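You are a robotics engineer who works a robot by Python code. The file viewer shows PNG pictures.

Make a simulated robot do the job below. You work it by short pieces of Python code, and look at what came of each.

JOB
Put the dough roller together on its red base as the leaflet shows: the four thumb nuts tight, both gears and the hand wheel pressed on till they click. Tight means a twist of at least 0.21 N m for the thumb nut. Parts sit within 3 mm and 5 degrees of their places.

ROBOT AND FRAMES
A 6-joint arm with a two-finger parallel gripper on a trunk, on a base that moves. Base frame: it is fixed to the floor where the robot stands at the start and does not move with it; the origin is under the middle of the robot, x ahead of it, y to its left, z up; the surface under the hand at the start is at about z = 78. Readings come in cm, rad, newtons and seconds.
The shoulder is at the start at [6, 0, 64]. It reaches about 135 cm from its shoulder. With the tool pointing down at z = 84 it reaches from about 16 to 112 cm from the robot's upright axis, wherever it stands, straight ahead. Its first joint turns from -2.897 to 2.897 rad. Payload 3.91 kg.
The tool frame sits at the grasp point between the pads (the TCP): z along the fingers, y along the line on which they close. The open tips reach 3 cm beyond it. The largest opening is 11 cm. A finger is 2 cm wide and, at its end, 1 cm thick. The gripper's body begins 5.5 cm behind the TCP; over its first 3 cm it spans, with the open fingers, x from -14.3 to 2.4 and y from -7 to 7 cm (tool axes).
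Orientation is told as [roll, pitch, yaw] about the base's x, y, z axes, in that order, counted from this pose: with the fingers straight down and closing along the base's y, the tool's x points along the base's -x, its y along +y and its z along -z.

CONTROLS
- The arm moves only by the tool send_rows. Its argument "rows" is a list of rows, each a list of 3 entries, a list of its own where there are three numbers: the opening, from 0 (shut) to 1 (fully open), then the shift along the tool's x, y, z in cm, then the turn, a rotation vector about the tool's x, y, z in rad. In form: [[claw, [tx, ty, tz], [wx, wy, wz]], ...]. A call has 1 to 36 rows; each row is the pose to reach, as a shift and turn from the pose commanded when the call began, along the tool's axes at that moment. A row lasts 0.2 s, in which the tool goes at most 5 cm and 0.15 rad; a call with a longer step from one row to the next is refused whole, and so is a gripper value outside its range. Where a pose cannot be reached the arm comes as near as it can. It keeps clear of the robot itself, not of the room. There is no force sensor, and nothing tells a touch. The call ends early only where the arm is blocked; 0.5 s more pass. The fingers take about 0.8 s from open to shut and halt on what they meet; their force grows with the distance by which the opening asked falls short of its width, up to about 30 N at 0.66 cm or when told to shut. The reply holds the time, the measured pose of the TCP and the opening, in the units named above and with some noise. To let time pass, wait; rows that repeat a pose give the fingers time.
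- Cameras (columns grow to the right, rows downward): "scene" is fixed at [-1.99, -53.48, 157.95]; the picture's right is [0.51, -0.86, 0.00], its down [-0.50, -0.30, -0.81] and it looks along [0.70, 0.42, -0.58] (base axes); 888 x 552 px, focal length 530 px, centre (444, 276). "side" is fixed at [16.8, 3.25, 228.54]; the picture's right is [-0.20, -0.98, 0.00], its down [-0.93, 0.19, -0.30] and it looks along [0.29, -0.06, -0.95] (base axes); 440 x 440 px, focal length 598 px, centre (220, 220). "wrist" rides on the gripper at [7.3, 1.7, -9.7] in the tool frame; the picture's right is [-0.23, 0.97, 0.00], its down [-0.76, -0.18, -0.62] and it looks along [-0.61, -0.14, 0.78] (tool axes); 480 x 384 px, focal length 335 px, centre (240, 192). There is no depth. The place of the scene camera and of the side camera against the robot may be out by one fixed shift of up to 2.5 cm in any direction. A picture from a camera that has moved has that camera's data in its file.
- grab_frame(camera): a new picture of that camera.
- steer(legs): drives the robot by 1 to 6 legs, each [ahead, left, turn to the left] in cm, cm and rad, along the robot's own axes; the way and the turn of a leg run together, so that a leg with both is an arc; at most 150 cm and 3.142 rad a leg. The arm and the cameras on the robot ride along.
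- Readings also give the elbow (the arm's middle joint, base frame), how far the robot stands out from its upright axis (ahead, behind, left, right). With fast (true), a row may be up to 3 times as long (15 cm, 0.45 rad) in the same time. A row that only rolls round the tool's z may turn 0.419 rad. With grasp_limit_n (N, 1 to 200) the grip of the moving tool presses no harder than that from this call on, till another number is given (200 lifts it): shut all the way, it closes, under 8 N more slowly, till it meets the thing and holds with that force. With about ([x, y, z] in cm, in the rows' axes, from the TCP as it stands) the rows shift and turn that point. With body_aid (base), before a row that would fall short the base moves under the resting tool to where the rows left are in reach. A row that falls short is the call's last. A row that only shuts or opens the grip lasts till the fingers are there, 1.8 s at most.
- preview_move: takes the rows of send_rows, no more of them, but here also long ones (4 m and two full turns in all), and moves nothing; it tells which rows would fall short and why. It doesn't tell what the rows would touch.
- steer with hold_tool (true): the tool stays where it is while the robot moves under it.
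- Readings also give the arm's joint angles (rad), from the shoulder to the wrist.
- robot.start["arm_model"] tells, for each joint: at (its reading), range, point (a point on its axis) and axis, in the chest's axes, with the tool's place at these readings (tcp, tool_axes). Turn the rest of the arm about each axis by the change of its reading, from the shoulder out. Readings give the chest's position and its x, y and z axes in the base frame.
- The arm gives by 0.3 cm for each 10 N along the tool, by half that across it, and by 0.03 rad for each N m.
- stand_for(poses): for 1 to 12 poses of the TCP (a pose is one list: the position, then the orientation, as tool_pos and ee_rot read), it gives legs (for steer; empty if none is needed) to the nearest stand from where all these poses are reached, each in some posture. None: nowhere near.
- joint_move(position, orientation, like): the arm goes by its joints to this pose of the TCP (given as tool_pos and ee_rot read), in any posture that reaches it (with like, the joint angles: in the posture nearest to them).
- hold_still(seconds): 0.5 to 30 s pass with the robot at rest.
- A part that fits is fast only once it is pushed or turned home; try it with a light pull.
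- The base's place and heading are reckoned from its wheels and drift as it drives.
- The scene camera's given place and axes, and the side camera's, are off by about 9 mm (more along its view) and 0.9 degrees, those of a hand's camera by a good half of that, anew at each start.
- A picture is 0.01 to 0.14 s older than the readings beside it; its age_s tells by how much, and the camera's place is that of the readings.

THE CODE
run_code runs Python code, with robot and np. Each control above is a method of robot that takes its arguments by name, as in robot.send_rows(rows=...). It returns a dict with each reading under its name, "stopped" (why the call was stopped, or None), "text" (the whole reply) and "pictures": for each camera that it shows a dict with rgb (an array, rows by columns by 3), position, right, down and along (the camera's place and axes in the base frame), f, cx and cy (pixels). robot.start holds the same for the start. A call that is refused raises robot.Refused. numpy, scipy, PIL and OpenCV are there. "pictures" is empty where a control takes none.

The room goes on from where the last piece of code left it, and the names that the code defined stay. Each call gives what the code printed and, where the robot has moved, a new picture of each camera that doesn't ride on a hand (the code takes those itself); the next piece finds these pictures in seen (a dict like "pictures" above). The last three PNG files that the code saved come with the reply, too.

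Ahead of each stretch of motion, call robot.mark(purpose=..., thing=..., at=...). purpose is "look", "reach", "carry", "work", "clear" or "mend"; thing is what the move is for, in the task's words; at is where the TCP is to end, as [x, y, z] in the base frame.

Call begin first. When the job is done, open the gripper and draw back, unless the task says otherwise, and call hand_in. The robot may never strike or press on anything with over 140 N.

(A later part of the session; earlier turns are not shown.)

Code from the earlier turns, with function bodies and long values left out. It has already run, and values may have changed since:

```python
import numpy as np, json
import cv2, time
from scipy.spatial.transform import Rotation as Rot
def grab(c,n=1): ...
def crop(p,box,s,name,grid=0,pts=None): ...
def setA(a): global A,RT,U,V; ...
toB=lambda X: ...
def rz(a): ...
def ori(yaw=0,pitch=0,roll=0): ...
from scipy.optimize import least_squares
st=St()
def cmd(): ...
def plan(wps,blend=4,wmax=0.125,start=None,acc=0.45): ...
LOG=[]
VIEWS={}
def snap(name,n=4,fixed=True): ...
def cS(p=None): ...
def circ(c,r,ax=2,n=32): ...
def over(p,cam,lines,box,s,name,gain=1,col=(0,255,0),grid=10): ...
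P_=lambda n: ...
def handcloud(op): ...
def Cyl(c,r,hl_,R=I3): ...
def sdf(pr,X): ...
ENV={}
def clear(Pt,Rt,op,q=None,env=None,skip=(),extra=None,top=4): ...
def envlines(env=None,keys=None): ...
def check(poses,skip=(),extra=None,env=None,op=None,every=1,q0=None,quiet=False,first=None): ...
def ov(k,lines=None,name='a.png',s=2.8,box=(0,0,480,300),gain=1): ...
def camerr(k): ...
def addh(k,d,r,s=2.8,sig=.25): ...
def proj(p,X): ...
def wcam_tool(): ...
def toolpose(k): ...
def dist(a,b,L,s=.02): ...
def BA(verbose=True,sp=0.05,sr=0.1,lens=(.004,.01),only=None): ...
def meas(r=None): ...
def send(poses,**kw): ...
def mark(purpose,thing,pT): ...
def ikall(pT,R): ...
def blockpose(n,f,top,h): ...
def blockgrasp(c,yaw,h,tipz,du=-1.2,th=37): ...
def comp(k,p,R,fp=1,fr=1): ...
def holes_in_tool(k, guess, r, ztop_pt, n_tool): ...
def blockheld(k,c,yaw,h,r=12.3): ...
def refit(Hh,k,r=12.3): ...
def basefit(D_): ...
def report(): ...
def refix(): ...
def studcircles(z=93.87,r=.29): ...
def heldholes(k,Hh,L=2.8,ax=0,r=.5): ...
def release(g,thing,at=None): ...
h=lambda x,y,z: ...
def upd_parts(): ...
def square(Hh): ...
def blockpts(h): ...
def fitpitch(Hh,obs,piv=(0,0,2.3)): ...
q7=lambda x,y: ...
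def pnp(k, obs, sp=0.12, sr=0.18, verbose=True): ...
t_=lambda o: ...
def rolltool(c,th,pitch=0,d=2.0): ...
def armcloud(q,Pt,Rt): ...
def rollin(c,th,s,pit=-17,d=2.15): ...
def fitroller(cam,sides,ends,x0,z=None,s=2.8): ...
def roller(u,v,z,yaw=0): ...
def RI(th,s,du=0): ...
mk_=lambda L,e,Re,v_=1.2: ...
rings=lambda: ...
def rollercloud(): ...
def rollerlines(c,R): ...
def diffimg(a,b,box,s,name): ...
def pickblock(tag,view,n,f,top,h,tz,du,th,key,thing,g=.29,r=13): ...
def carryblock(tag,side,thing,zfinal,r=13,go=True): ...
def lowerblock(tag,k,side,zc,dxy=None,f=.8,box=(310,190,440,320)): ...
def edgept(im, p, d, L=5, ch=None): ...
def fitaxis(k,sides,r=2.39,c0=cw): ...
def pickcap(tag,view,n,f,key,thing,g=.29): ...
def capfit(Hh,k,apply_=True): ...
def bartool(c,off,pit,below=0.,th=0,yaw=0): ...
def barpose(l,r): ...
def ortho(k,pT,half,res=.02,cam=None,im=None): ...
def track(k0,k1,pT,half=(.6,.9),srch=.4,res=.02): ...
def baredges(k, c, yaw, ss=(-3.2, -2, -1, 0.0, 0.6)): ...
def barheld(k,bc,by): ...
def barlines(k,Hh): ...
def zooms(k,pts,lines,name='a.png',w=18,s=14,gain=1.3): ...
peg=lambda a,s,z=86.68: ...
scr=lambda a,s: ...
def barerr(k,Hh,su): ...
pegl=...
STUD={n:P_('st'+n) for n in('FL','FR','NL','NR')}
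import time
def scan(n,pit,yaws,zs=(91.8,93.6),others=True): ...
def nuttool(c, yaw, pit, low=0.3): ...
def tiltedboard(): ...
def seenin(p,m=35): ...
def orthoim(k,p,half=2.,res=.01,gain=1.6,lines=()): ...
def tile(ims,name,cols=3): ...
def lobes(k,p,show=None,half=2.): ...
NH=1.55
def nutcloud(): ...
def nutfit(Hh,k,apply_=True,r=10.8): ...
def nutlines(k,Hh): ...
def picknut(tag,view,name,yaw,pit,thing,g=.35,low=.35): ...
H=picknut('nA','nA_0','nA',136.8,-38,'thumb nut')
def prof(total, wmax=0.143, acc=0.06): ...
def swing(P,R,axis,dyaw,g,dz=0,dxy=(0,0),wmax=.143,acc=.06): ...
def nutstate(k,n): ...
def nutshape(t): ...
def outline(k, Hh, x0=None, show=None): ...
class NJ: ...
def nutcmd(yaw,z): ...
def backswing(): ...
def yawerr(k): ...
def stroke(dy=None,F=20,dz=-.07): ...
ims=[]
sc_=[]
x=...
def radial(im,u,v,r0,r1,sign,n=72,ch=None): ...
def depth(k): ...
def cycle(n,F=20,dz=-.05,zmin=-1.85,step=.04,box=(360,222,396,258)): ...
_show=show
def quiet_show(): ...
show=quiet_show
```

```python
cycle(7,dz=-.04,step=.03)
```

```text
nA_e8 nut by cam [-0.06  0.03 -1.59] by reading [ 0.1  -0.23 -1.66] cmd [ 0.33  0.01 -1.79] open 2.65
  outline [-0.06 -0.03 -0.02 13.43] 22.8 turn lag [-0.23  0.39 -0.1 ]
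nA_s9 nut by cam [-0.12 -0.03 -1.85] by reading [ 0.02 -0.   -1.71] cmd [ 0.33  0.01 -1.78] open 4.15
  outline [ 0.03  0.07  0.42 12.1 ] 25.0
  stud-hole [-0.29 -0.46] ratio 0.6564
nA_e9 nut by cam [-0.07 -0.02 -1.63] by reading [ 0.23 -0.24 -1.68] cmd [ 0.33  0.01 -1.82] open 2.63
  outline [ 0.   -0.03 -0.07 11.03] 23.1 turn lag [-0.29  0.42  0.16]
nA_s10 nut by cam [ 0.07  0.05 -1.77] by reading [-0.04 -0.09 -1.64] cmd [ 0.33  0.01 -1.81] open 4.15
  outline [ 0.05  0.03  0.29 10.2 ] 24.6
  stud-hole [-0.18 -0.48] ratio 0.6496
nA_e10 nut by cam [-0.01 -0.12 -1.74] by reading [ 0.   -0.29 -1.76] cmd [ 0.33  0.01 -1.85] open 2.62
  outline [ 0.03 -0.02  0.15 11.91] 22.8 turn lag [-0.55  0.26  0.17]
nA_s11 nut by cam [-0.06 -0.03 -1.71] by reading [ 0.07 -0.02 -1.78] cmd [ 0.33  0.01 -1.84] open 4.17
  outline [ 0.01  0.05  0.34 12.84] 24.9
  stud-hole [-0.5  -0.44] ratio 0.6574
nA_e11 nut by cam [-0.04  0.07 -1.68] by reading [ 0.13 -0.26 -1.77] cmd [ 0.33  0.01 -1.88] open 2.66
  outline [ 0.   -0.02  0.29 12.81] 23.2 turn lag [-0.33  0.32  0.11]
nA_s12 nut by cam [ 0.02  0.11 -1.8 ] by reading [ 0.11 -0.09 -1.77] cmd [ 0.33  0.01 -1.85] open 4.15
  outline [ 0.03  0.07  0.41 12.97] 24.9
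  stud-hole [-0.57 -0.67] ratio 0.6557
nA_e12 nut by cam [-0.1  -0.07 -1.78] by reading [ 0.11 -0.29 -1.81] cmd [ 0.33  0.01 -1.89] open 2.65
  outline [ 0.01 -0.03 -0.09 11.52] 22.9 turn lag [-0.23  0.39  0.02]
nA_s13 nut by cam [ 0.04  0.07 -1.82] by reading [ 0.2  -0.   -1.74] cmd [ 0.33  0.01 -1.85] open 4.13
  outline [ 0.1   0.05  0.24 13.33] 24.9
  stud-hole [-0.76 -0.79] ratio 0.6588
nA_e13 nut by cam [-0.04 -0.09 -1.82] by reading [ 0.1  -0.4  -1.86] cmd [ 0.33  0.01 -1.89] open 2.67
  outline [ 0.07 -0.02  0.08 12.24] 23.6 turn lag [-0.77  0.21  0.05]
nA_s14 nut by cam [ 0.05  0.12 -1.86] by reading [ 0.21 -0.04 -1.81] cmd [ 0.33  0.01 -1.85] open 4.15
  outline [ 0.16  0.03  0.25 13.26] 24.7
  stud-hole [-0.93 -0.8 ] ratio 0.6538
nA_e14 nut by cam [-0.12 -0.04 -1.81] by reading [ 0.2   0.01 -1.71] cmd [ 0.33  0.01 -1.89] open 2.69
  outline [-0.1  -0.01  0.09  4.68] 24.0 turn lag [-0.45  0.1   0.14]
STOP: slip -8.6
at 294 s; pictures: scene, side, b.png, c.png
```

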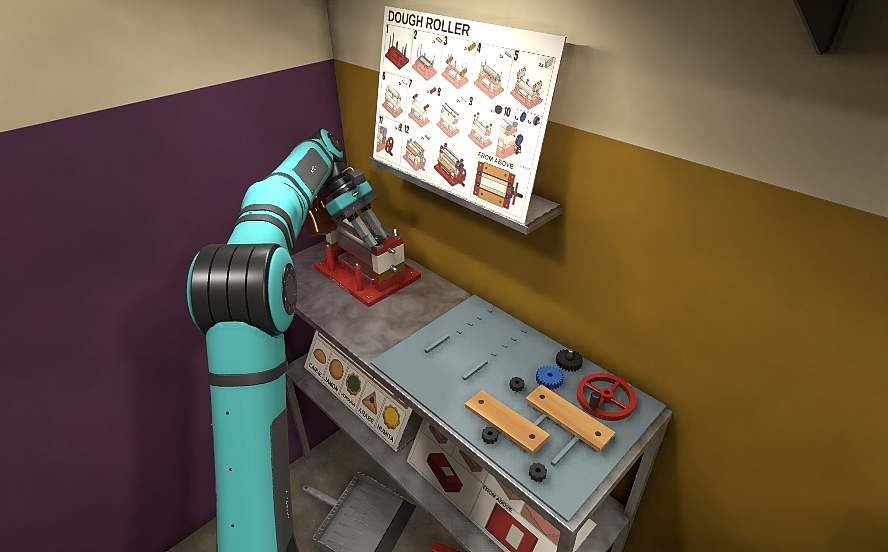

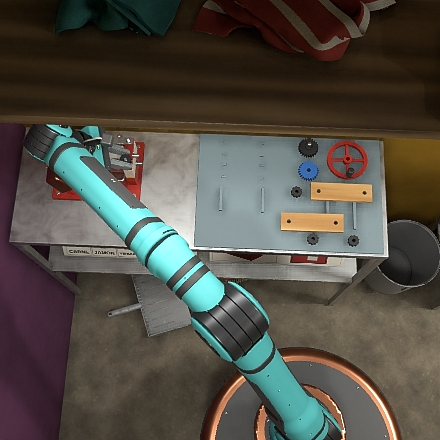

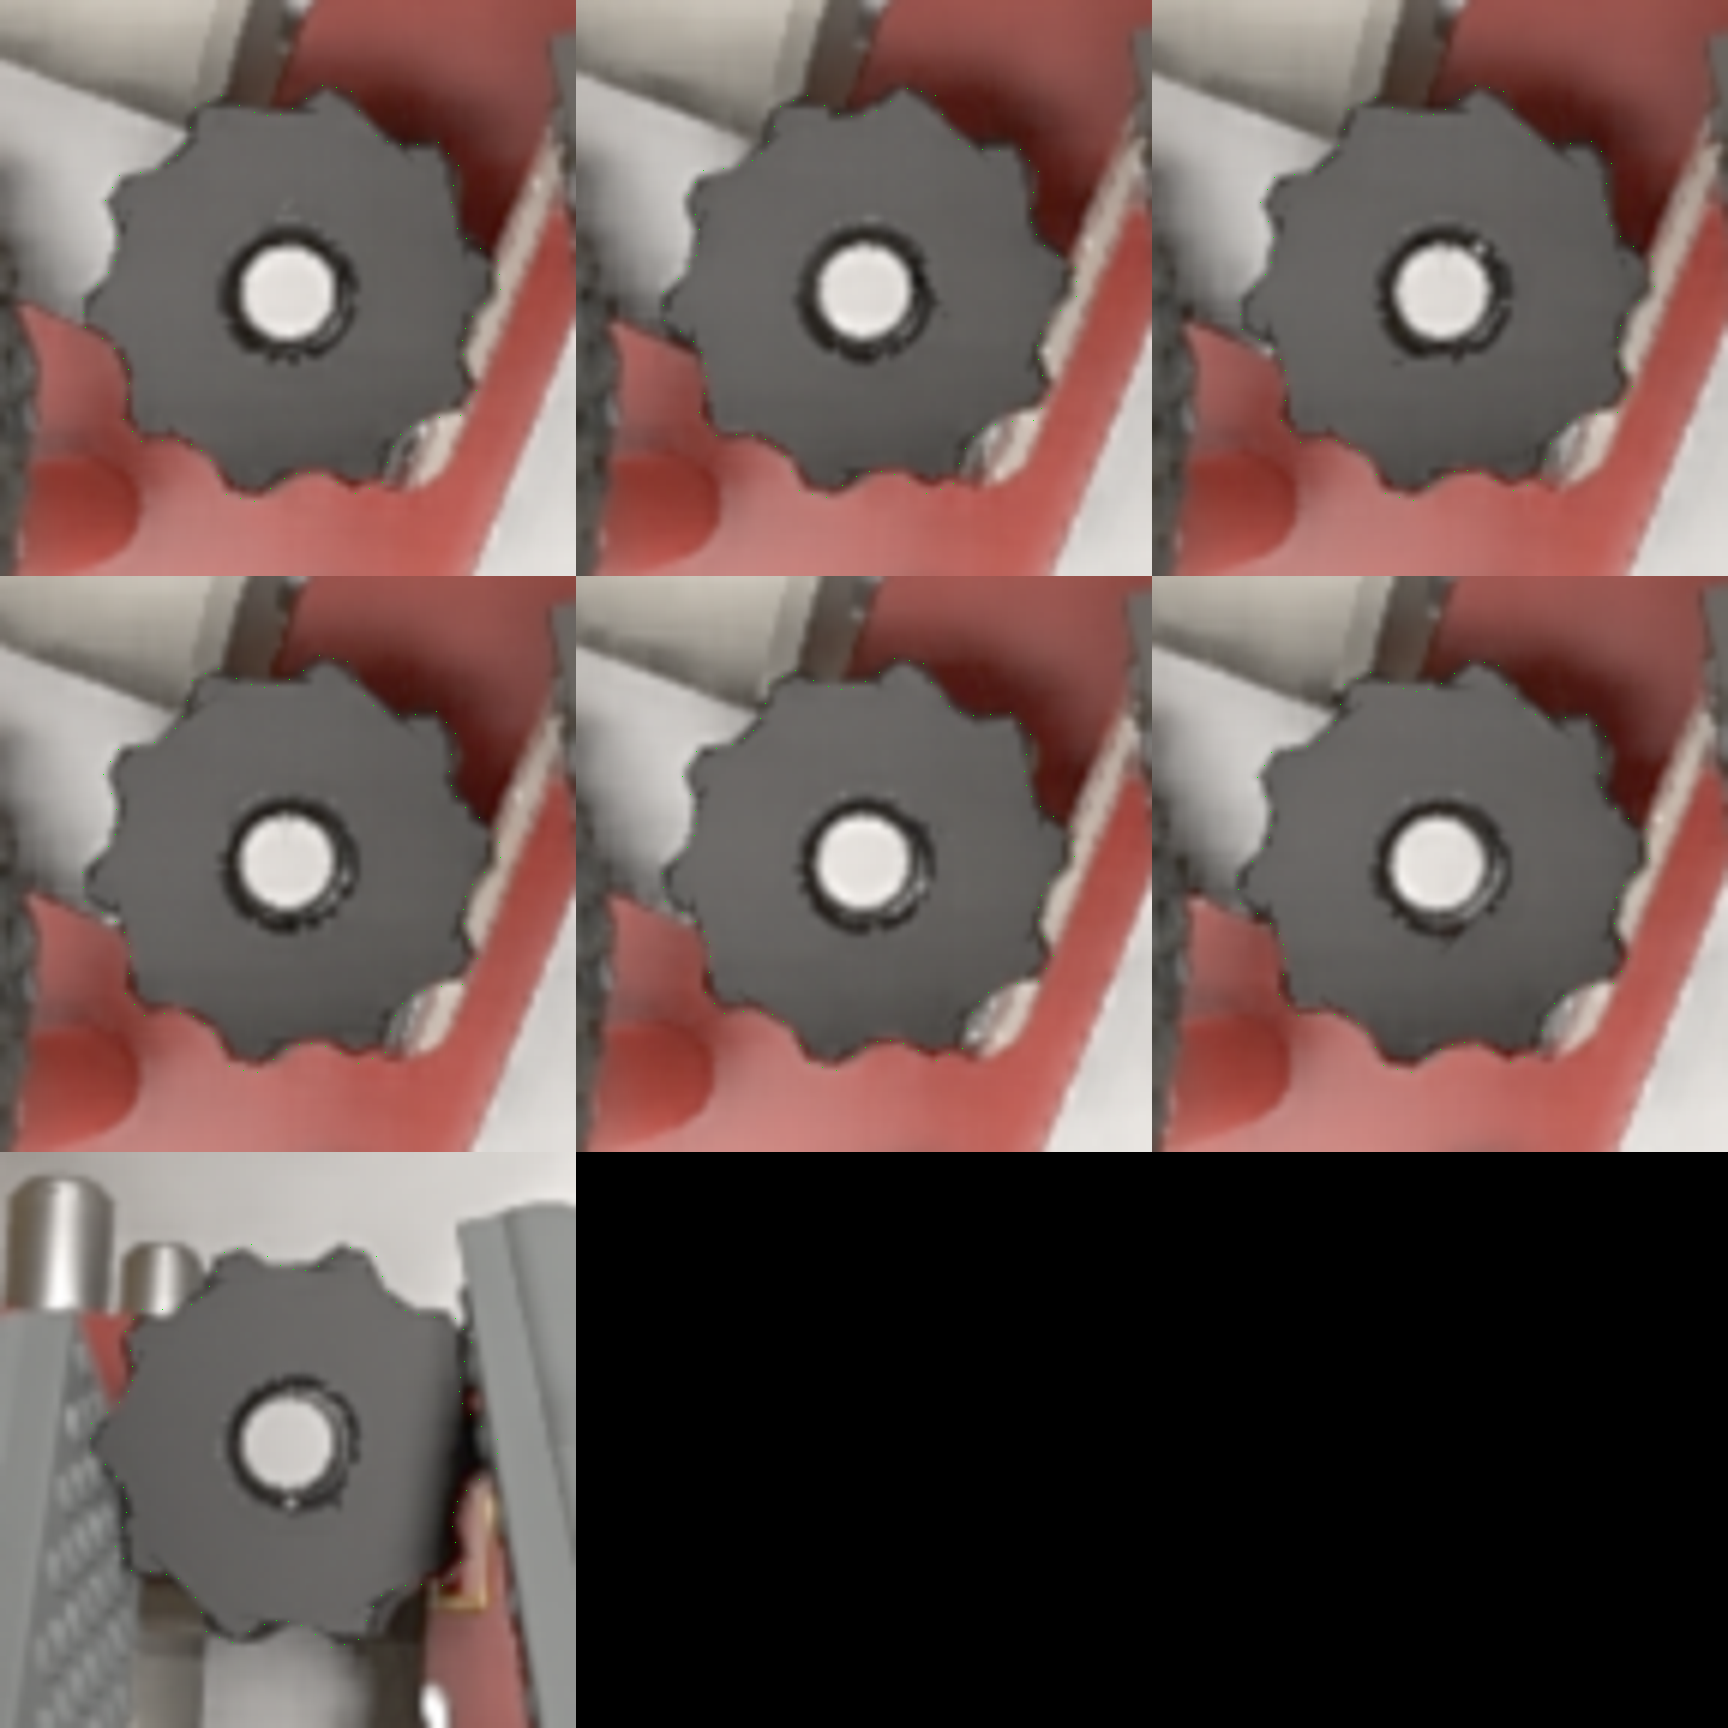

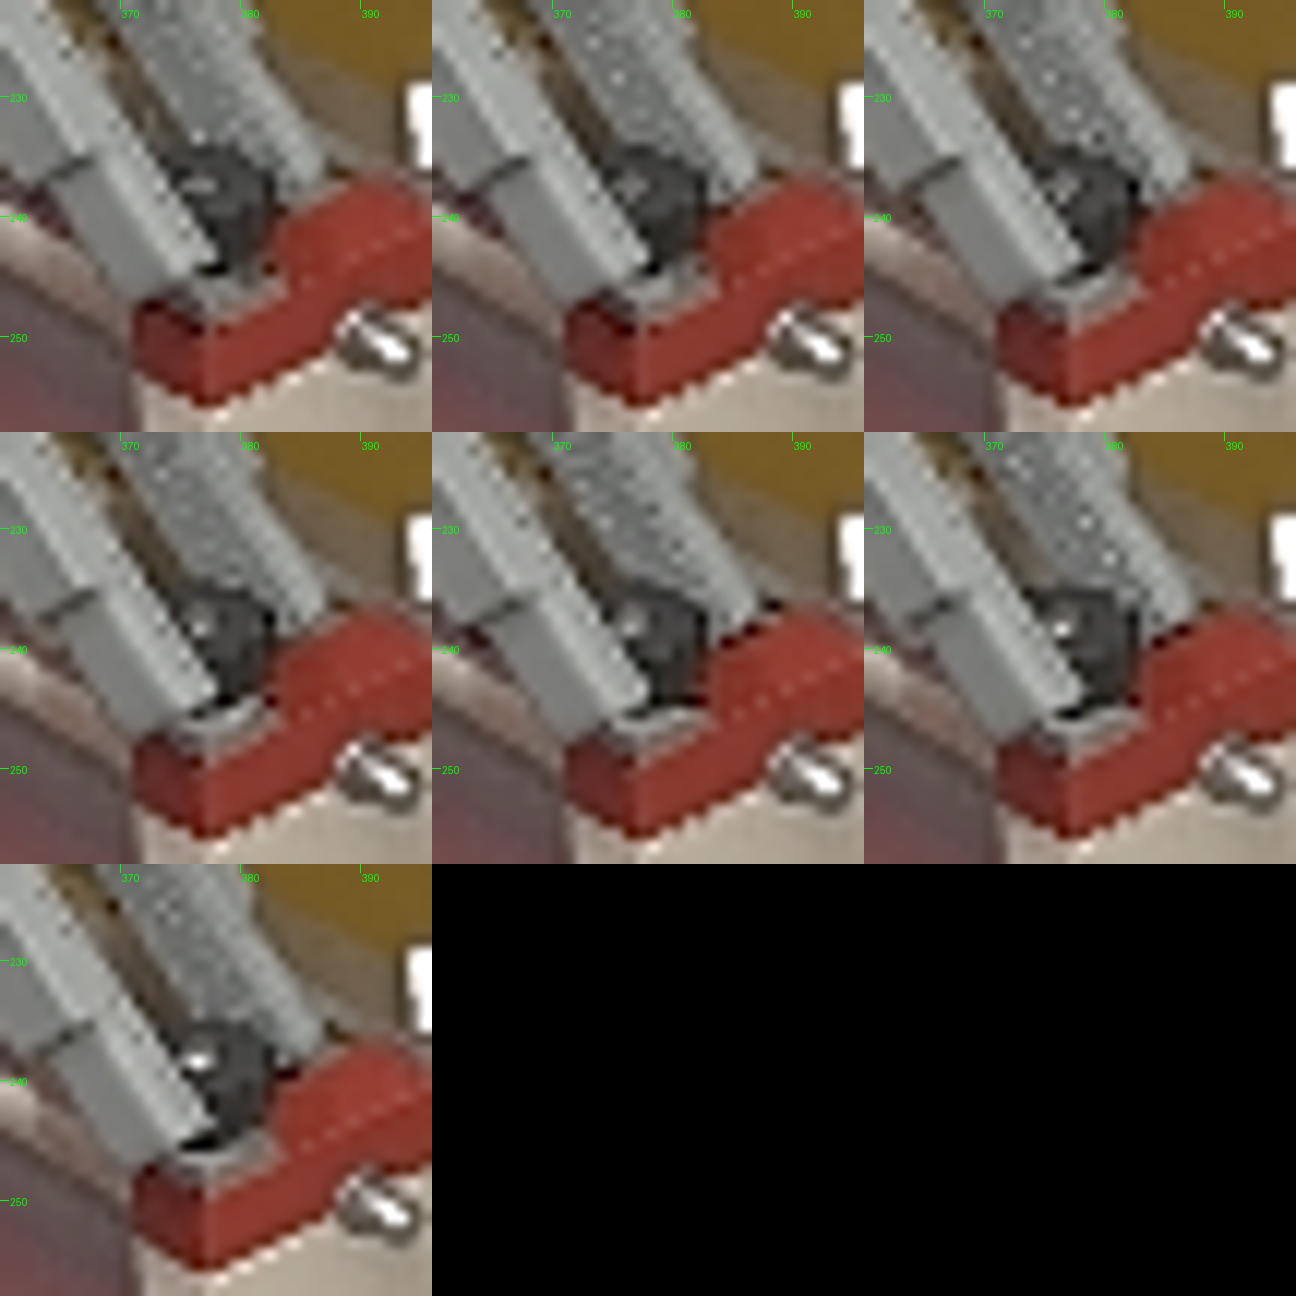

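```python
NJ.y0=140;k,x,m0_=backswing();a,b,c=depth(k);print((a-b).round(2))
ke,xe,m1_=stroke(dy=-22,F=200,dz=0)
print('nut turned by',round((-22+(xe[3]-x[3])+18)%36-18,1))
tile([m0_,m1_],'b.png')
print([(r['clock'],r['opening']) for r in LOG[-4:]])
```

```text
nA_s15 nut by cam [ 0.11  0.06 -1.8 ] by reading [-0.05 -0.04 -1.74] cmd [ 0.33  0.01 -1.85] open 4.16
  outline [-0.04  0.2   0.35  7.08] 24.4
[-1.22 -0.31 -3.85]
nA_e15 nut by cam [-0.05  0.04 -1.75] by reading [ 0.12 -0.12 -1.77] cmd [ 0.33  0.01 -1.85] open 2.65
  outline [-0.01 -0.02  0.34 14.43] 23.3 turn lag [-0.41  0.33  1.29]
nut turned by -14.7
[(289.6, 4.15), (294.3, 2.69), (296.4, 4.16), (298.3, 2.65)]
at 298 s; pictures: scene, side, b.png
```

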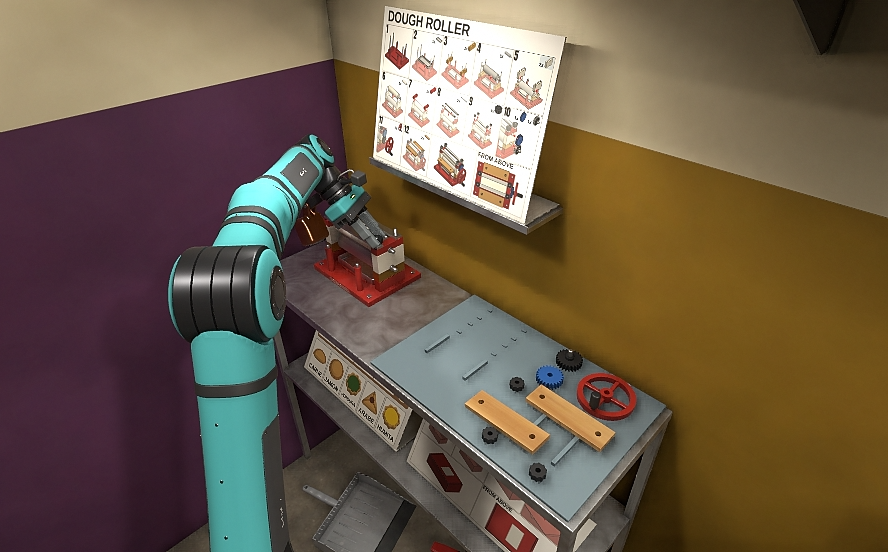

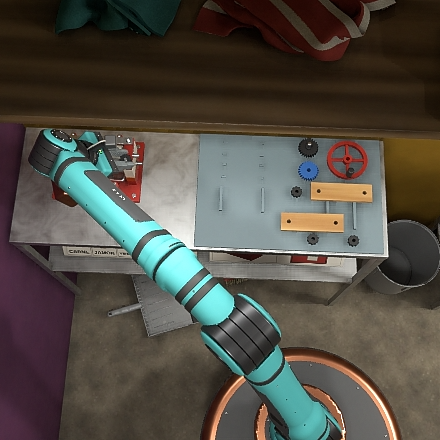

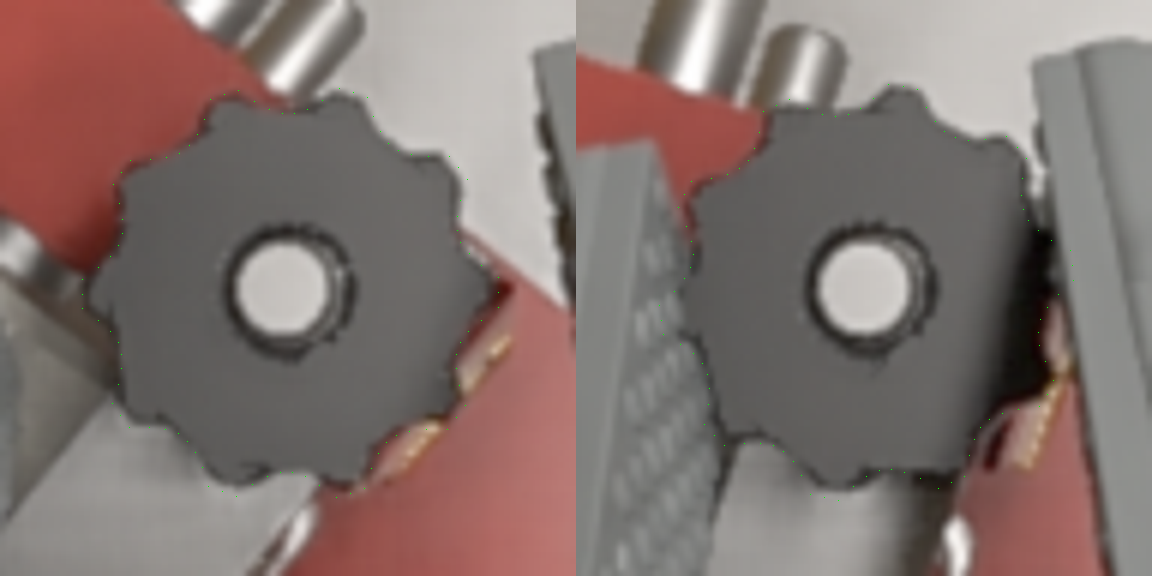

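```python
ENV['nutNR']=[Cyl((*STUD['NR'][:2],92.73),1.45,.78),Cyl((*STUD['NR'][:2],92.9),.4,.92)]
def ranges(n,pit,yaws,others,mb=.9,zs=(91.95,92.5)):
    o=scan(n,pit,yaws,zs=zs,others=others);runs=[];cur=[]
    for i,(y,ok,b,s,w,q7) in enumerate(o):
        good=ok and b>=mb and s>=.05
        if cur and (not good or abs(q7-o[i-1][5])>60):
            runs.append((cur[0],cur[-1],why0,'q' if not ok or good else w if b<mb else 'fing'));cur=[]
        if good:
            if not cur: why0='' if i==0 else 'q' if not o[i-1][1] else o[i-1][4] if o[i-1][2]<mb else 'fing'
            cur.append(int(y))
    if cur: runs.append((cur[0],cur[-1],why0,'end'))
    return [(b-a,a,b,w0,w1) for a,b,w0,w1 in runs if b-a>=40]
t0=time.time()
for pit in(-50,-54,-58,-62,-66,-72): print('FR',pit,ranges('FR',pit,np.arange(116,244,4),('NR',)),round(time.time()-t0))
for pit in(-60,-45,-30,-20,-12,-6): print('FL',pit,ranges('FL',pit,np.arange(128,232,4),('NR','FR')),round(time.time()-t0))
for pit in(30,35,40,45,50): print('FL',pit,ranges('FL',pit,np.arange(-40,100,4),('NR','FR')),round(time.time()-t0))
for pit in(12,16,20,24): print('NL',pit,ranges('NL',pit,np.arange(-60,220,5),True),round(time.time()-t0))
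```

```text
FR -50 [(64, 136, 200, 'tieN/copper', 'shelf/cam')] 6
FR -54 [(80, 132, 212, 'tieN/copper', 'q')] 13
FR -58 [(80, 132, 212, 'tieN/copper', 'q')] 19
FR -62 [(40, 172, 212, 'pegs/copper', 'q')] 25
FR -66 [] 31
FR -72 [] 37
FL -60 [(60, 160, 220, 'lwall/wrist', 'q')] 43
FL -45 [(56, 160, 216, 'lwall/wrist', 'tieN/copper')] 48
FL -30 [(64, 152, 216, 'lwall/copper', 'q')] 52
FL -20 [(68, 148, 216, 'lwall/copper', 'q')] 57
FL -12 [(64, 148, 212, 'lwall/copper', 'q')] 61
FL -6 [] 67
FL 30 [] 72
FL 35 [(80, -24, 56, 'lwall/wrist', 'shelf/wrist')] 79
FL 40 [(80, -24, 56, 'lwall/wrist', 'shelf/wrist')] 86
FL 45 [(80, -20, 60, 'lwall/wrist', 'shelf/wrist')] 93
FL 50 [(84, -20, 64, 'lwall/wrist', 'shelf/wrist')] 99
NL 12 [(80, -45, 35, 'lwall/cam', 'lwall/copper'), (90, 125, 215, 'lwall/copper', 'end')] 108
NL 16 [(80, -40, 40, 'lwall/cam', 'lwall/copper'), (95, 120, 215, 'lwall/copper', 'end')] 119
NL 20 [(80, -35, 45, 'lwall/cam', 'lwall/copper'), (105, 85, 190, 'lwall/copper', 'q')] 131
NL 24 [(135, -35, 100, 'lwall/cam', 'leaflet/wrist')] 144
at 298 s; pictures: none, as the robot has not moved
```

```python
show=_show
cn=np.array([*P_('nB')[:2],78.68])
for y in(125,132,140,146):
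    pg,Rg=nuttool(cn,y,-56,.35);q=ikall(pg,Rg)[0];print(y,np.degrees(q).round(),clear(pg,Rg,3.9,q,skip=('mat',),top=5))
    X,r_,nm=handcloud(3.9);W=pg+X@Rg.T;m=~np.isin(nm,['tip','fing']);d=np.minimum(sdf(ENV['table'][0],W),sdf(ENV['mat'][0],W))-r_;i=np.where(m)[0][d[m].argmin()];print('   body vs table',d[i].round(2),nm[i])
```

```text
125 [  4. -13.   0. 141. -74.  51. -66.] [(0.22, 'board1', 'tip'), (0.46, 'nutB', 'tip'), (1.03, 'table', 'tip'), (1.35, 'rails', 'tip'), (2.41, 'nutC', 'body')]
   body vs table 2.24 copper
132 [  6. -15.   0. 142. -77.  44. -69.] [(0.32, 'board1', 'tip'), (0.46, 'nutB', 'tip'), (1.03, 'table', 'tip'), (1.59, 'rails', 'tip'), (2.41, 'nutC', 'body')]
   body vs table 3.44 copper
140 [  9. -17.   0. 144. -81.  36. -73.] [(0.36, 'board1', 'tip'), (0.46, 'nutB', 'tip'), (1.03, 'table', 'tip'), (1.84, 'rails', 'tip'), (2.67, 'nutC', 'body')]
   body vs table 3.98 body
146 [ 11. -19.   0. 145. -84.  29. -75.] [(0.35, 'board1', 'tip'), (0.47, 'nutB', 'tip'), (1.03, 'table', 'tip'), (2.03, 'rails', 'tip'), (3.21, 'nutC', 'body')]
   body vs table 4.04 body
at 298 s; pictures: none, as the robot has not moved
```

```python
pg,Rg=nuttool(cn,136,-56,.35)
p0,R0_=cmd();e=np.array([-.15,-.05,.25]);pc=pg-e;Rc=Rot.from_rotvec(np.radians([.1,-.25,-.3])).as_matrix()@Rg
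ps=plan([dict(p=p0+[-.4,0,3.0],v=1.8),dict(p=p0+[-8,-5,3.5]),dict(p=(58,2,95),R=ori(130,-48)),dict(p=pc+[-.5,2,8.5],R=Rc,g=.34),dict(p=pc+[0,0,5.0],v=2.5)],blend=[1.6,5,8,3],start=(p0,R0_,.35))
q=check(ps,first=(p0,R0_,.35))
```

```text
19 rows; q end [  7. -19.   0. 140. -72.  42. -80.] max step [6. 4. 0. 6. 3. 6. 2.] 
   [(0.31, 'nutNR', 'tip', 0), (1.12, 'whiteB', 'tip', 0), (1.34, 'studs', 'tip', 1), (1.44, 'tieN', 'tip', 0), (1.67, 'redR', 'tip', 0), (2.34, 'tieF', 'tip', 0), (2.77, 'shelf', 'body', 1), (3.13, 'board1', 'tip', 18), (3.53, 'nutB', 'tip', 18)]
at 298 s; pictures: none, as the robot has not moved
```

```python
release(.35,'thumb nut',p0+[-.4,0,3.0])
mark('reach','second thumb nut',pg);send(ps)
k='nB_0';v=snap(k,6);camerr(k)
ov(k,[toB(circ(P_(n),r)) for n in('nB',) for r in(.45,1.45)]+[toB(circ(P_(n),.5)) for n in('o1r','o2r','o2l')],'a.png')
S_=grab('scene',10);over(S_,cS(S_),[],(345,215,415,280),16,'b.png',1.3,grid=10)
```

```text
t 299.3 stop None | meas T [72.4  32.37 95.35] err [-0.14 -0.02  0.04] roterr [-0.14 -0.04  0.26] open 3.85 q [-0.6, 0.391, 0.0, 1.358, -0.621, 1.628, -1.19]
t 304.0 stop None | meas T [ 57.07 -25.33  86.47] err [-0.11 -0.15  0.18] roterr [-0.11  0.37 -0.1 ] open 3.85 q [0.127, -0.337, 0.0, 2.433, -1.237, 0.737, -1.417]
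nB_0 cam-cmd [ 0.05  0.05 -0.  ] [0.01 0.51 0.04]
at 304 s; pictures: scene, side, a.png, b.png
```

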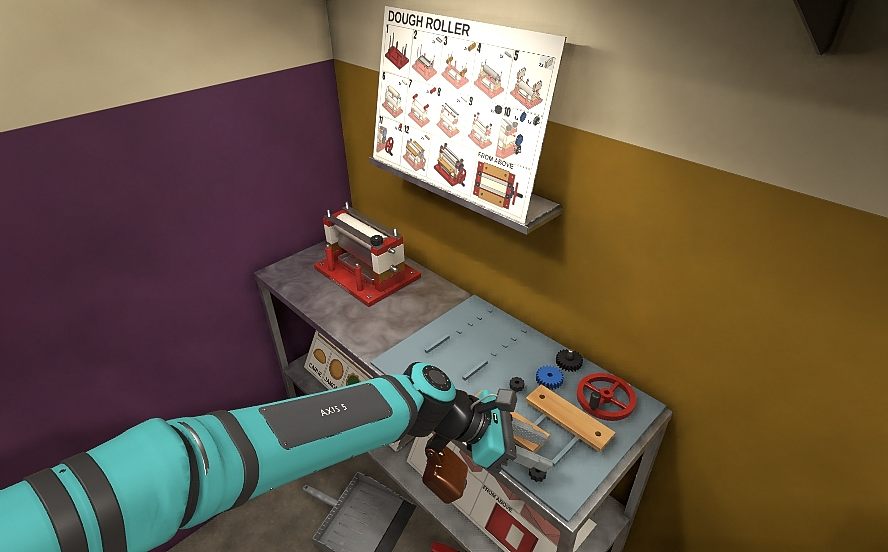

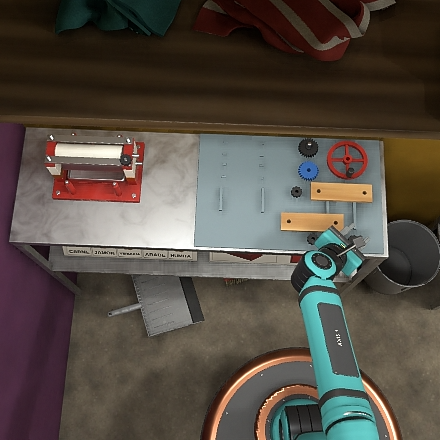

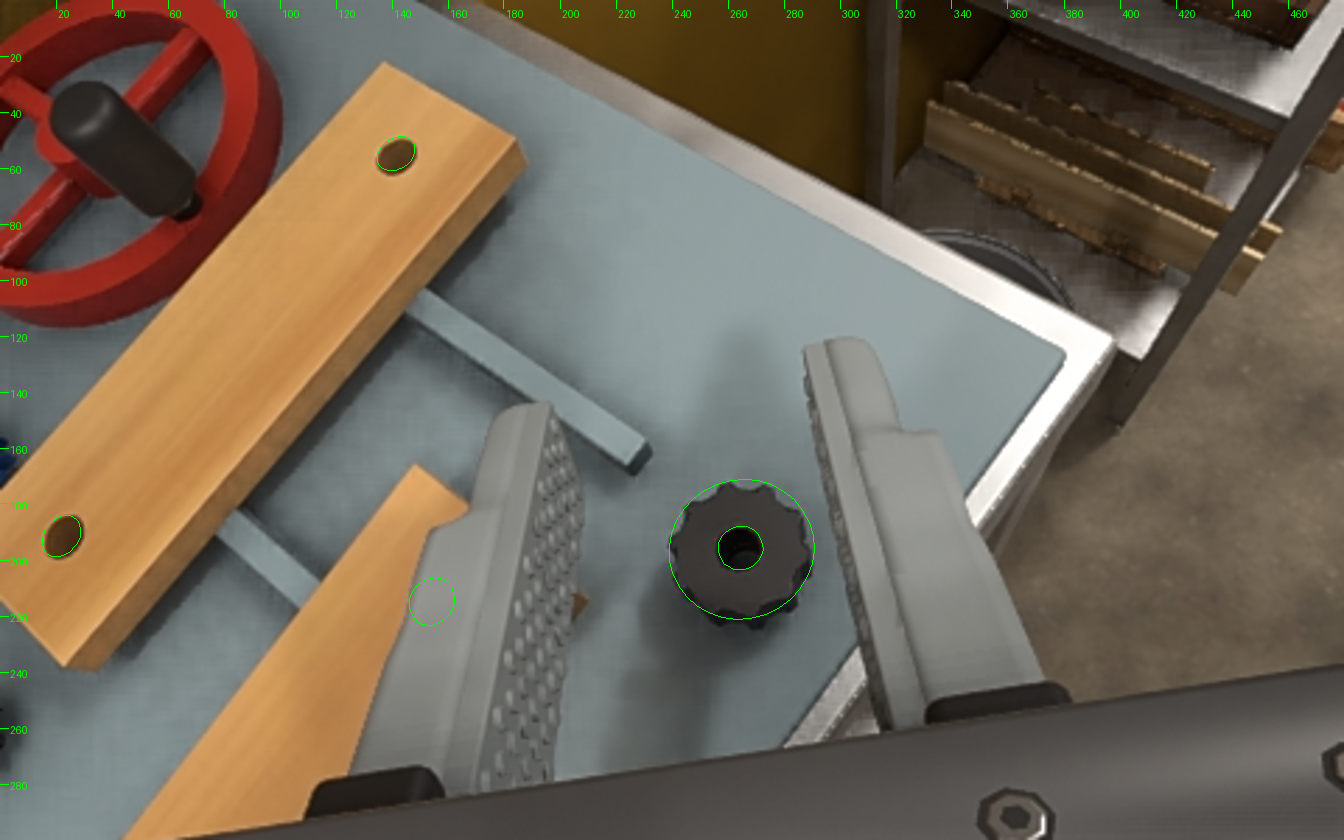

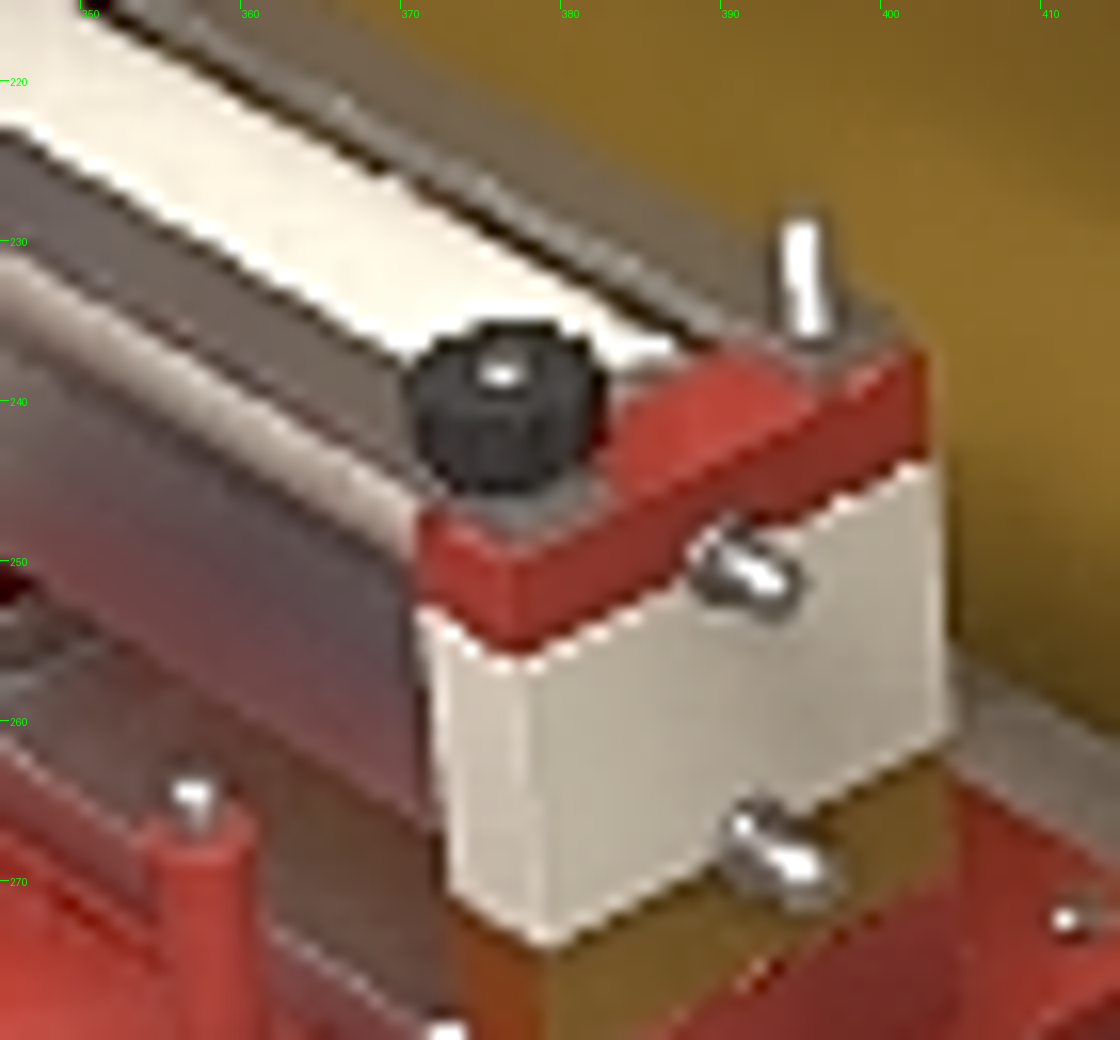

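```python
addh('nB_0',dict(nB=(741,549),o2r=(396,155),o2l=(64,537)),7.5,sig=.35)
BA(sp=.09,sr=.13,verbose=False);camerr('nB_0')
for n in('nB','o2l','o2r'): print(n,P_(n).round(2))
ENV['nutB']=[Cyl((*P_('nB')[:2],79.46),1.45,.78)]
H=picknut('nB','nB_0','nB',137,-56,'second thumb nut',g=.34,low=.33)
```

```text
nB [-0.68  0.24  7.85  0.06]; o2r [0.35 0.82 6.56 0.07]; o2l [0.17 0.13 7.2  0.11]; 
nB_0 cam-cmd [0.02 0.03 0.08] [-0.01  0.48  0.05]
nB [ 58.3  -26.44  80.21]
o2l [ 71.35 -17.6   80.4 ]
o2r [ 71.29 -29.6   80.39]
4 rows; q end [  8. -17.   0. 144. -80.  39. -71.] max step [0. 1. 0. 2. 3. 2. 4.] 
   [(0.32, 'mat', 'tip', 3), (0.35, 'nutB', 'tip', 2), (0.49, 'board1', 'tip', 2), (1.0, 'table', 'tip', 3), (1.76, 'rails', 'tip', 3), (2.49, 'nutC', 'body', 3)]
t 305.3 stop None | meas T [ 56.77 -25.31  81.7 ] err [-0.19 -0.04  0.19] roterr [-0.01  0.56  0.15] open 3.85 q [0.136, -0.3, 0.0, 2.505, -1.374, 0.679, -1.269]
off [-0.19  0.02  0.07] [-0.25 -0.07  0.18]
t 306.6 stop None | meas T [ 56.88 -25.48  81.63] err [-0.08 -0.2   0.12] roterr [-0.03  0.26  0.15] open 2.75 q [0.138, -0.3, 0.0, 2.506, -1.384, 0.677, -1.257]
nB_2 cam-cmd [-0.09  0.01  0.14] [-0.13  0.26  0.37]
in tool [-1.39 -0.11  3.2 ] [ 0.83   0.001 -0.558]
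hole px [246.35 161.83  10.12] shift [0.02 0.01 0.03]
[-1.37  0.01  3.23]
at 307 s; pictures: scene, side, b.png, a.png
```

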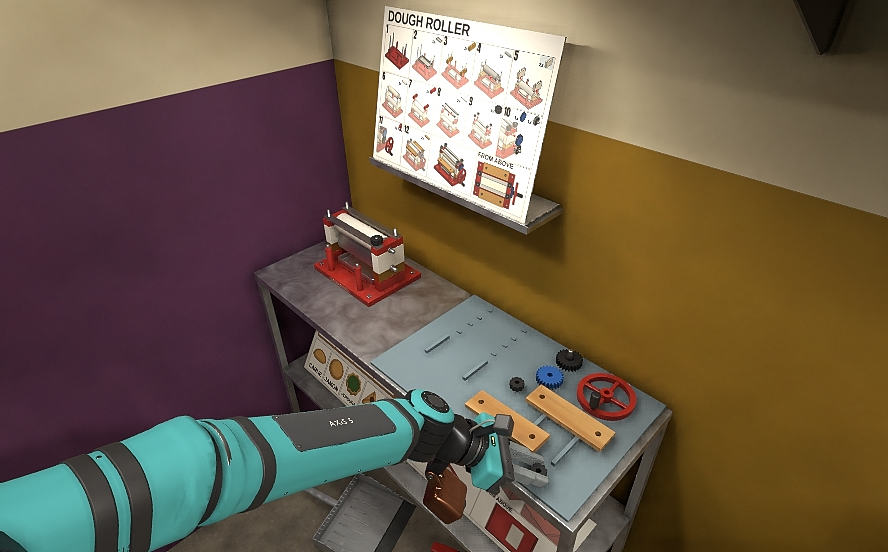

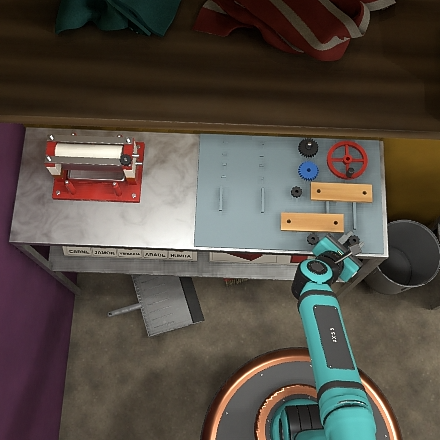

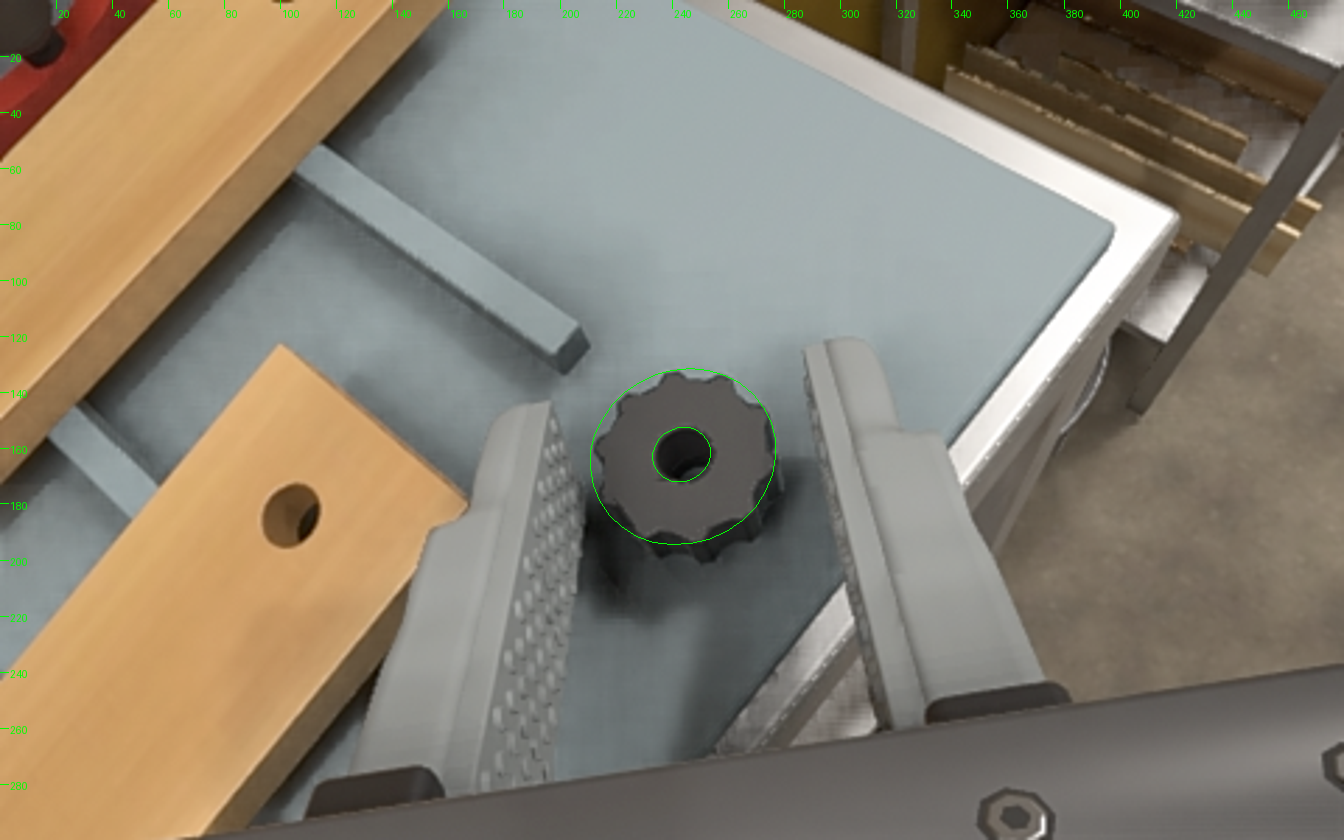

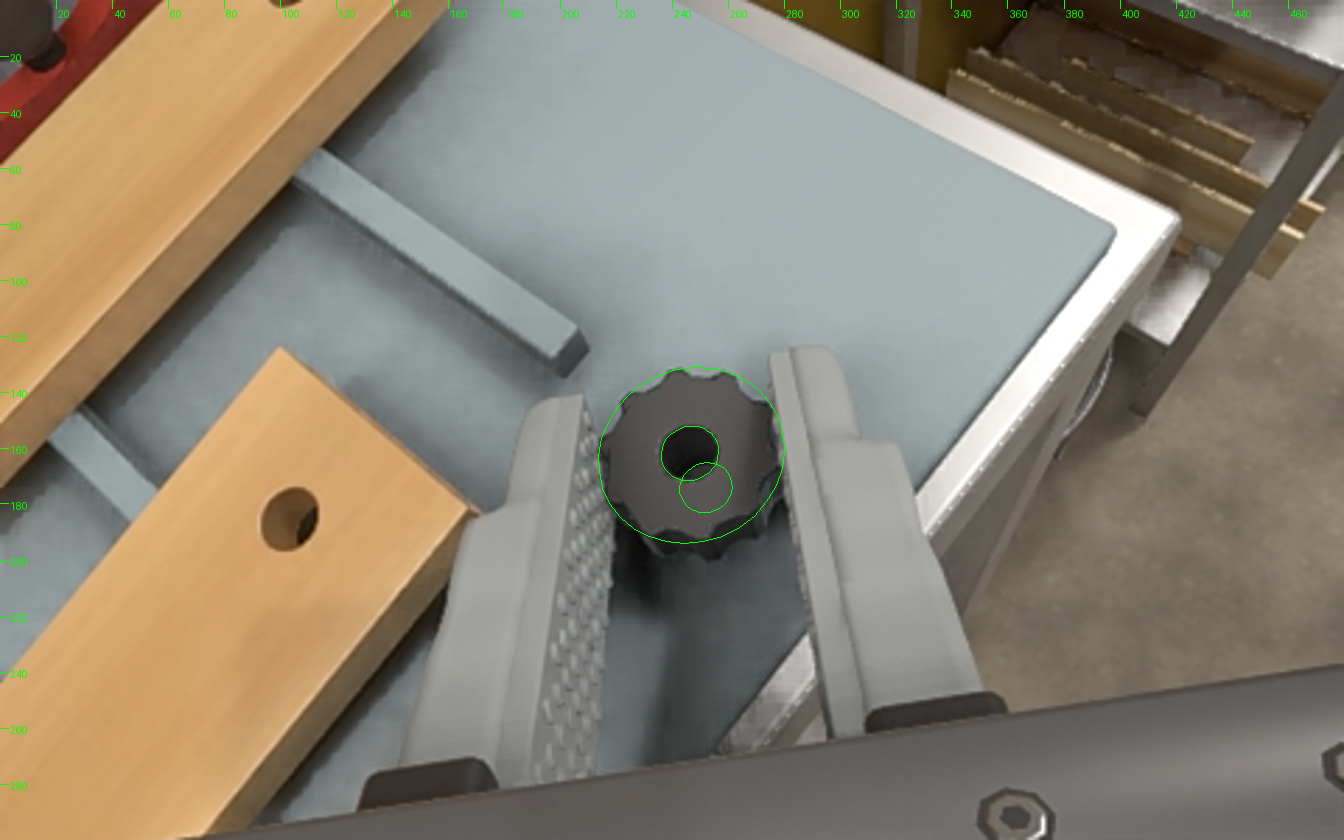

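```python
e=np.array([-.35,.0,-.1]);Re=Rot.from_rotvec(np.radians([-.2,.05,.3])).as_matrix()
for y in(205,208,211,213):
    p,R=H.tool((*STUD['FR'][:2],94.3),rz(y));q=ikall(p-e,Re.T@R)[0];print(y,np.degrees(q).round(),clear(p,R,2.7,q,top=3))
pf,Rf=H.tool((*STUD['FR'][:2],94.3),rz(211));pc,Rc=pf-e,Re.T@Rf;p0,R0_=cmd()
ps=plan([dict(p=p0+[0,0,6],v=2.5),dict(p=(61,0,95),R=ori(155,-56)),dict(p=pc+[-6,-7,1.4],R=ori(195,-56)),dict(p=pc+[-.6,-.7,.8],R=Rc,v=2.5),dict(p=pc,v=1.2)],blend=[4,10,4,.8])
q=check(ps,extra=H.cloud,op=2.76);print(pf,pc)
for z in(-1.3,-1.85):
    p,R=H.tool((*STUD['FR'][:2],93.81+z),rz(211));a=STUD['FR']
    check(swing(p,R,a[:2],-80,0.),op=4.15,q0=ikall(p,R)[0],first=(p,R,0))
```

```text
205 [ -25.    7.    0.  103.  -37.   19. -137.] [(1.22, 'studs', 'tip'), (2.04, 'shelf', 'cam'), (2.79, 'tieF', 'tip')]
208 [ -25.    7.    0.  103.  -29.   17. -147.] [(1.22, 'studs', 'tip'), (1.78, 'shelf', 'cam'), (2.55, 'leaflet', 'cam')]
211 [ -24.    6.    0.  103.  -19.   15. -159.] [(1.22, 'studs', 'tip'), (1.5, 'shelf', 'cam'), (2.26, 'leaflet', 'cam')]
213 [ -23.    6.    0.  103.  -11.   15. -168.] [(1.22, 'studs', 'tip'), (1.31, 'shelf', 'cam'), (2.07, 'leaflet', 'cam')]
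20 rows; q end [ -24.    6.    0.  103.  -19.   15. -159.] max step [ 5.  2.  0.  3. 11.  4. 13.] 
   [(0.48, 'studs', 'held', 19), (0.79, 'mat', 'held', 0), (0.96, 'board1', 'tip', 0), (1.19, 'shelf', 'cam', 19), (1.47, 'table', 'held', 0), (1.9, 'rails', 'held', 0), (1.94, 'leaflet', 'cam', 19), (2.45, 'tieF', 'held', 19), (2.62, 'nutNR', 'held', 17)]
[76.72913651 30.33477038 97.23825143] [77.07913651 30.33477038 97.33825143]
12 rows; q end [-36.  25.   0.  79. -55.  88. -74.] max step [ 2.  2.  0.  4. 15.  8. 19.] 
   [(0.99, 'nutNR', 'tip', 11), (1.0, 'tieF', 'tip', 0), (1.03, 'tieN', 'copper', 11), (1.05, 'studs', 'fing', 11), (1.11, 'whiteB', 'tip', 0), (1.42, 'redR', 'tip', 11), (2.06, 'shelf', 'cam', 0), (2.64, 'pegs', 'copper', 6)]
12 rows; q end [-36.  25.   0.  80. -55.  88. -74.] max step [ 2.  2.  0.  4. 15.  8. 19.] 
   [(0.45, 'tieF', 'tip', 0), (0.48, 'nutNR', 'fing', 10), (0.61, 'whiteB', 'tip', 0), (0.66, 'studs', 'fing', 10), (0.89, 'redR', 'tip', 11), (1.24, 'tieN', 'copper', 11), (2.18, 'shelf', 'cam', 0), (2.25, 'pegs', 'copper', 6), (2.87, 'whiteR', 'tip', 4)]
at 307 s; pictures: none, as the robot has not moved
```

```python
pf,Rf=H.tool((*STUD['FR'][:2],94.3),rz(209));pc,Rc=pf-e,Re.T@Rf
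ps=plan([dict(p=p0+[0,0,6],v=2.5),dict(p=(61,0,95),R=ori(155,-56)),dict(p=pc+[-6,-7,1.2],R=ori(195,-56)),dict(p=pc+[-.6,-.7,.7],R=Rc,v=2.2),dict(p=pc,v=1.2)],blend=[4,10,4,.8])
q=check(ps,extra=H.cloud,op=2.76)
mark('carry','second thumb nut',H.tool((*STUD['FR'][:2],92.5),rz(209))[0])
send([(p0,R0_,0.)]+ps,grasp_limit_n=200)
k='nB_3';v=snap(k,8);camerr(k);nutfit(H,k,False,r=10.1);c_,R_=H.world(k);print((c_-STUD['FR']).round(2),R_[:,2].round(3))
ov(k,studcircles(93.82)+nutlines(k,H)+pegl+envlines(keys=['tieN','tieF']),'a.png',gain=1.3,box=(0,0,480,320))
ov(k,studcircles(93.82)+nutlines(k,H),'b.png',s=12,box=(205,125,295,215),gain=2.0)
zooms(k,[STUD['NR'],peg(1,-1),peg(1,1),scr(1,-1),STUD['FL']],studcircles(93.82)+pegl,'c.png',w=20,s=12,gain=1.3)
```

```text
20 rows; q end [ -24.    7.    0.  103.  -26.   16. -150.] max step [ 5.  2.  0.  3.  8.  5. 10.] 
   [(0.48, 'studs', 'held', 19), (0.83, 'mat', 'held', 0), (0.97, 'board1', 'tip', 0), (1.37, 'shelf', 'cam', 19), (1.51, 'table', 'held', 0), (1.9, 'rails', 'held', 0), (2.13, 'leaflet', 'cam', 19), (2.45, 'tieF', 'held', 19), (2.52, 'nutNR', 'held', 17)]
t 312.0 stop None | meas T [76.9  30.32 97.19] err [-0.14 -0.07 -0.15] roterr [-0.01  0.37  0.29] open 2.73 q [-0.422, 0.105, 0.0, 1.798, -0.41, 0.291, -2.663]
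nB_3 cam-cmd [-0.31 -0.01 -0.04] [-0.08  0.46  0.4 ]
hole px [246.26 162.39  10.21] shift [-0.01 -0.01 -0.02]
[ 0.01 -0.    0.54] [ 0.007 -0.002  1.   ]
[72.78 31.32 93.81] [210.16 289.13] (190, 269)
[82.2  34.82 86.68] [243.29 149.18] (223, 129)
[82.2  46.82 86.68] [113.01 111.92] (93, 91)
[82.6  30.82 79.6 ] [299.72 188.34] (279, 168)
[78.42 50.3  93.8 ] [-16.35  93.87] (-36, 73)
at 312 s; pictures: scene, side, a.png, b.png, c.png
```

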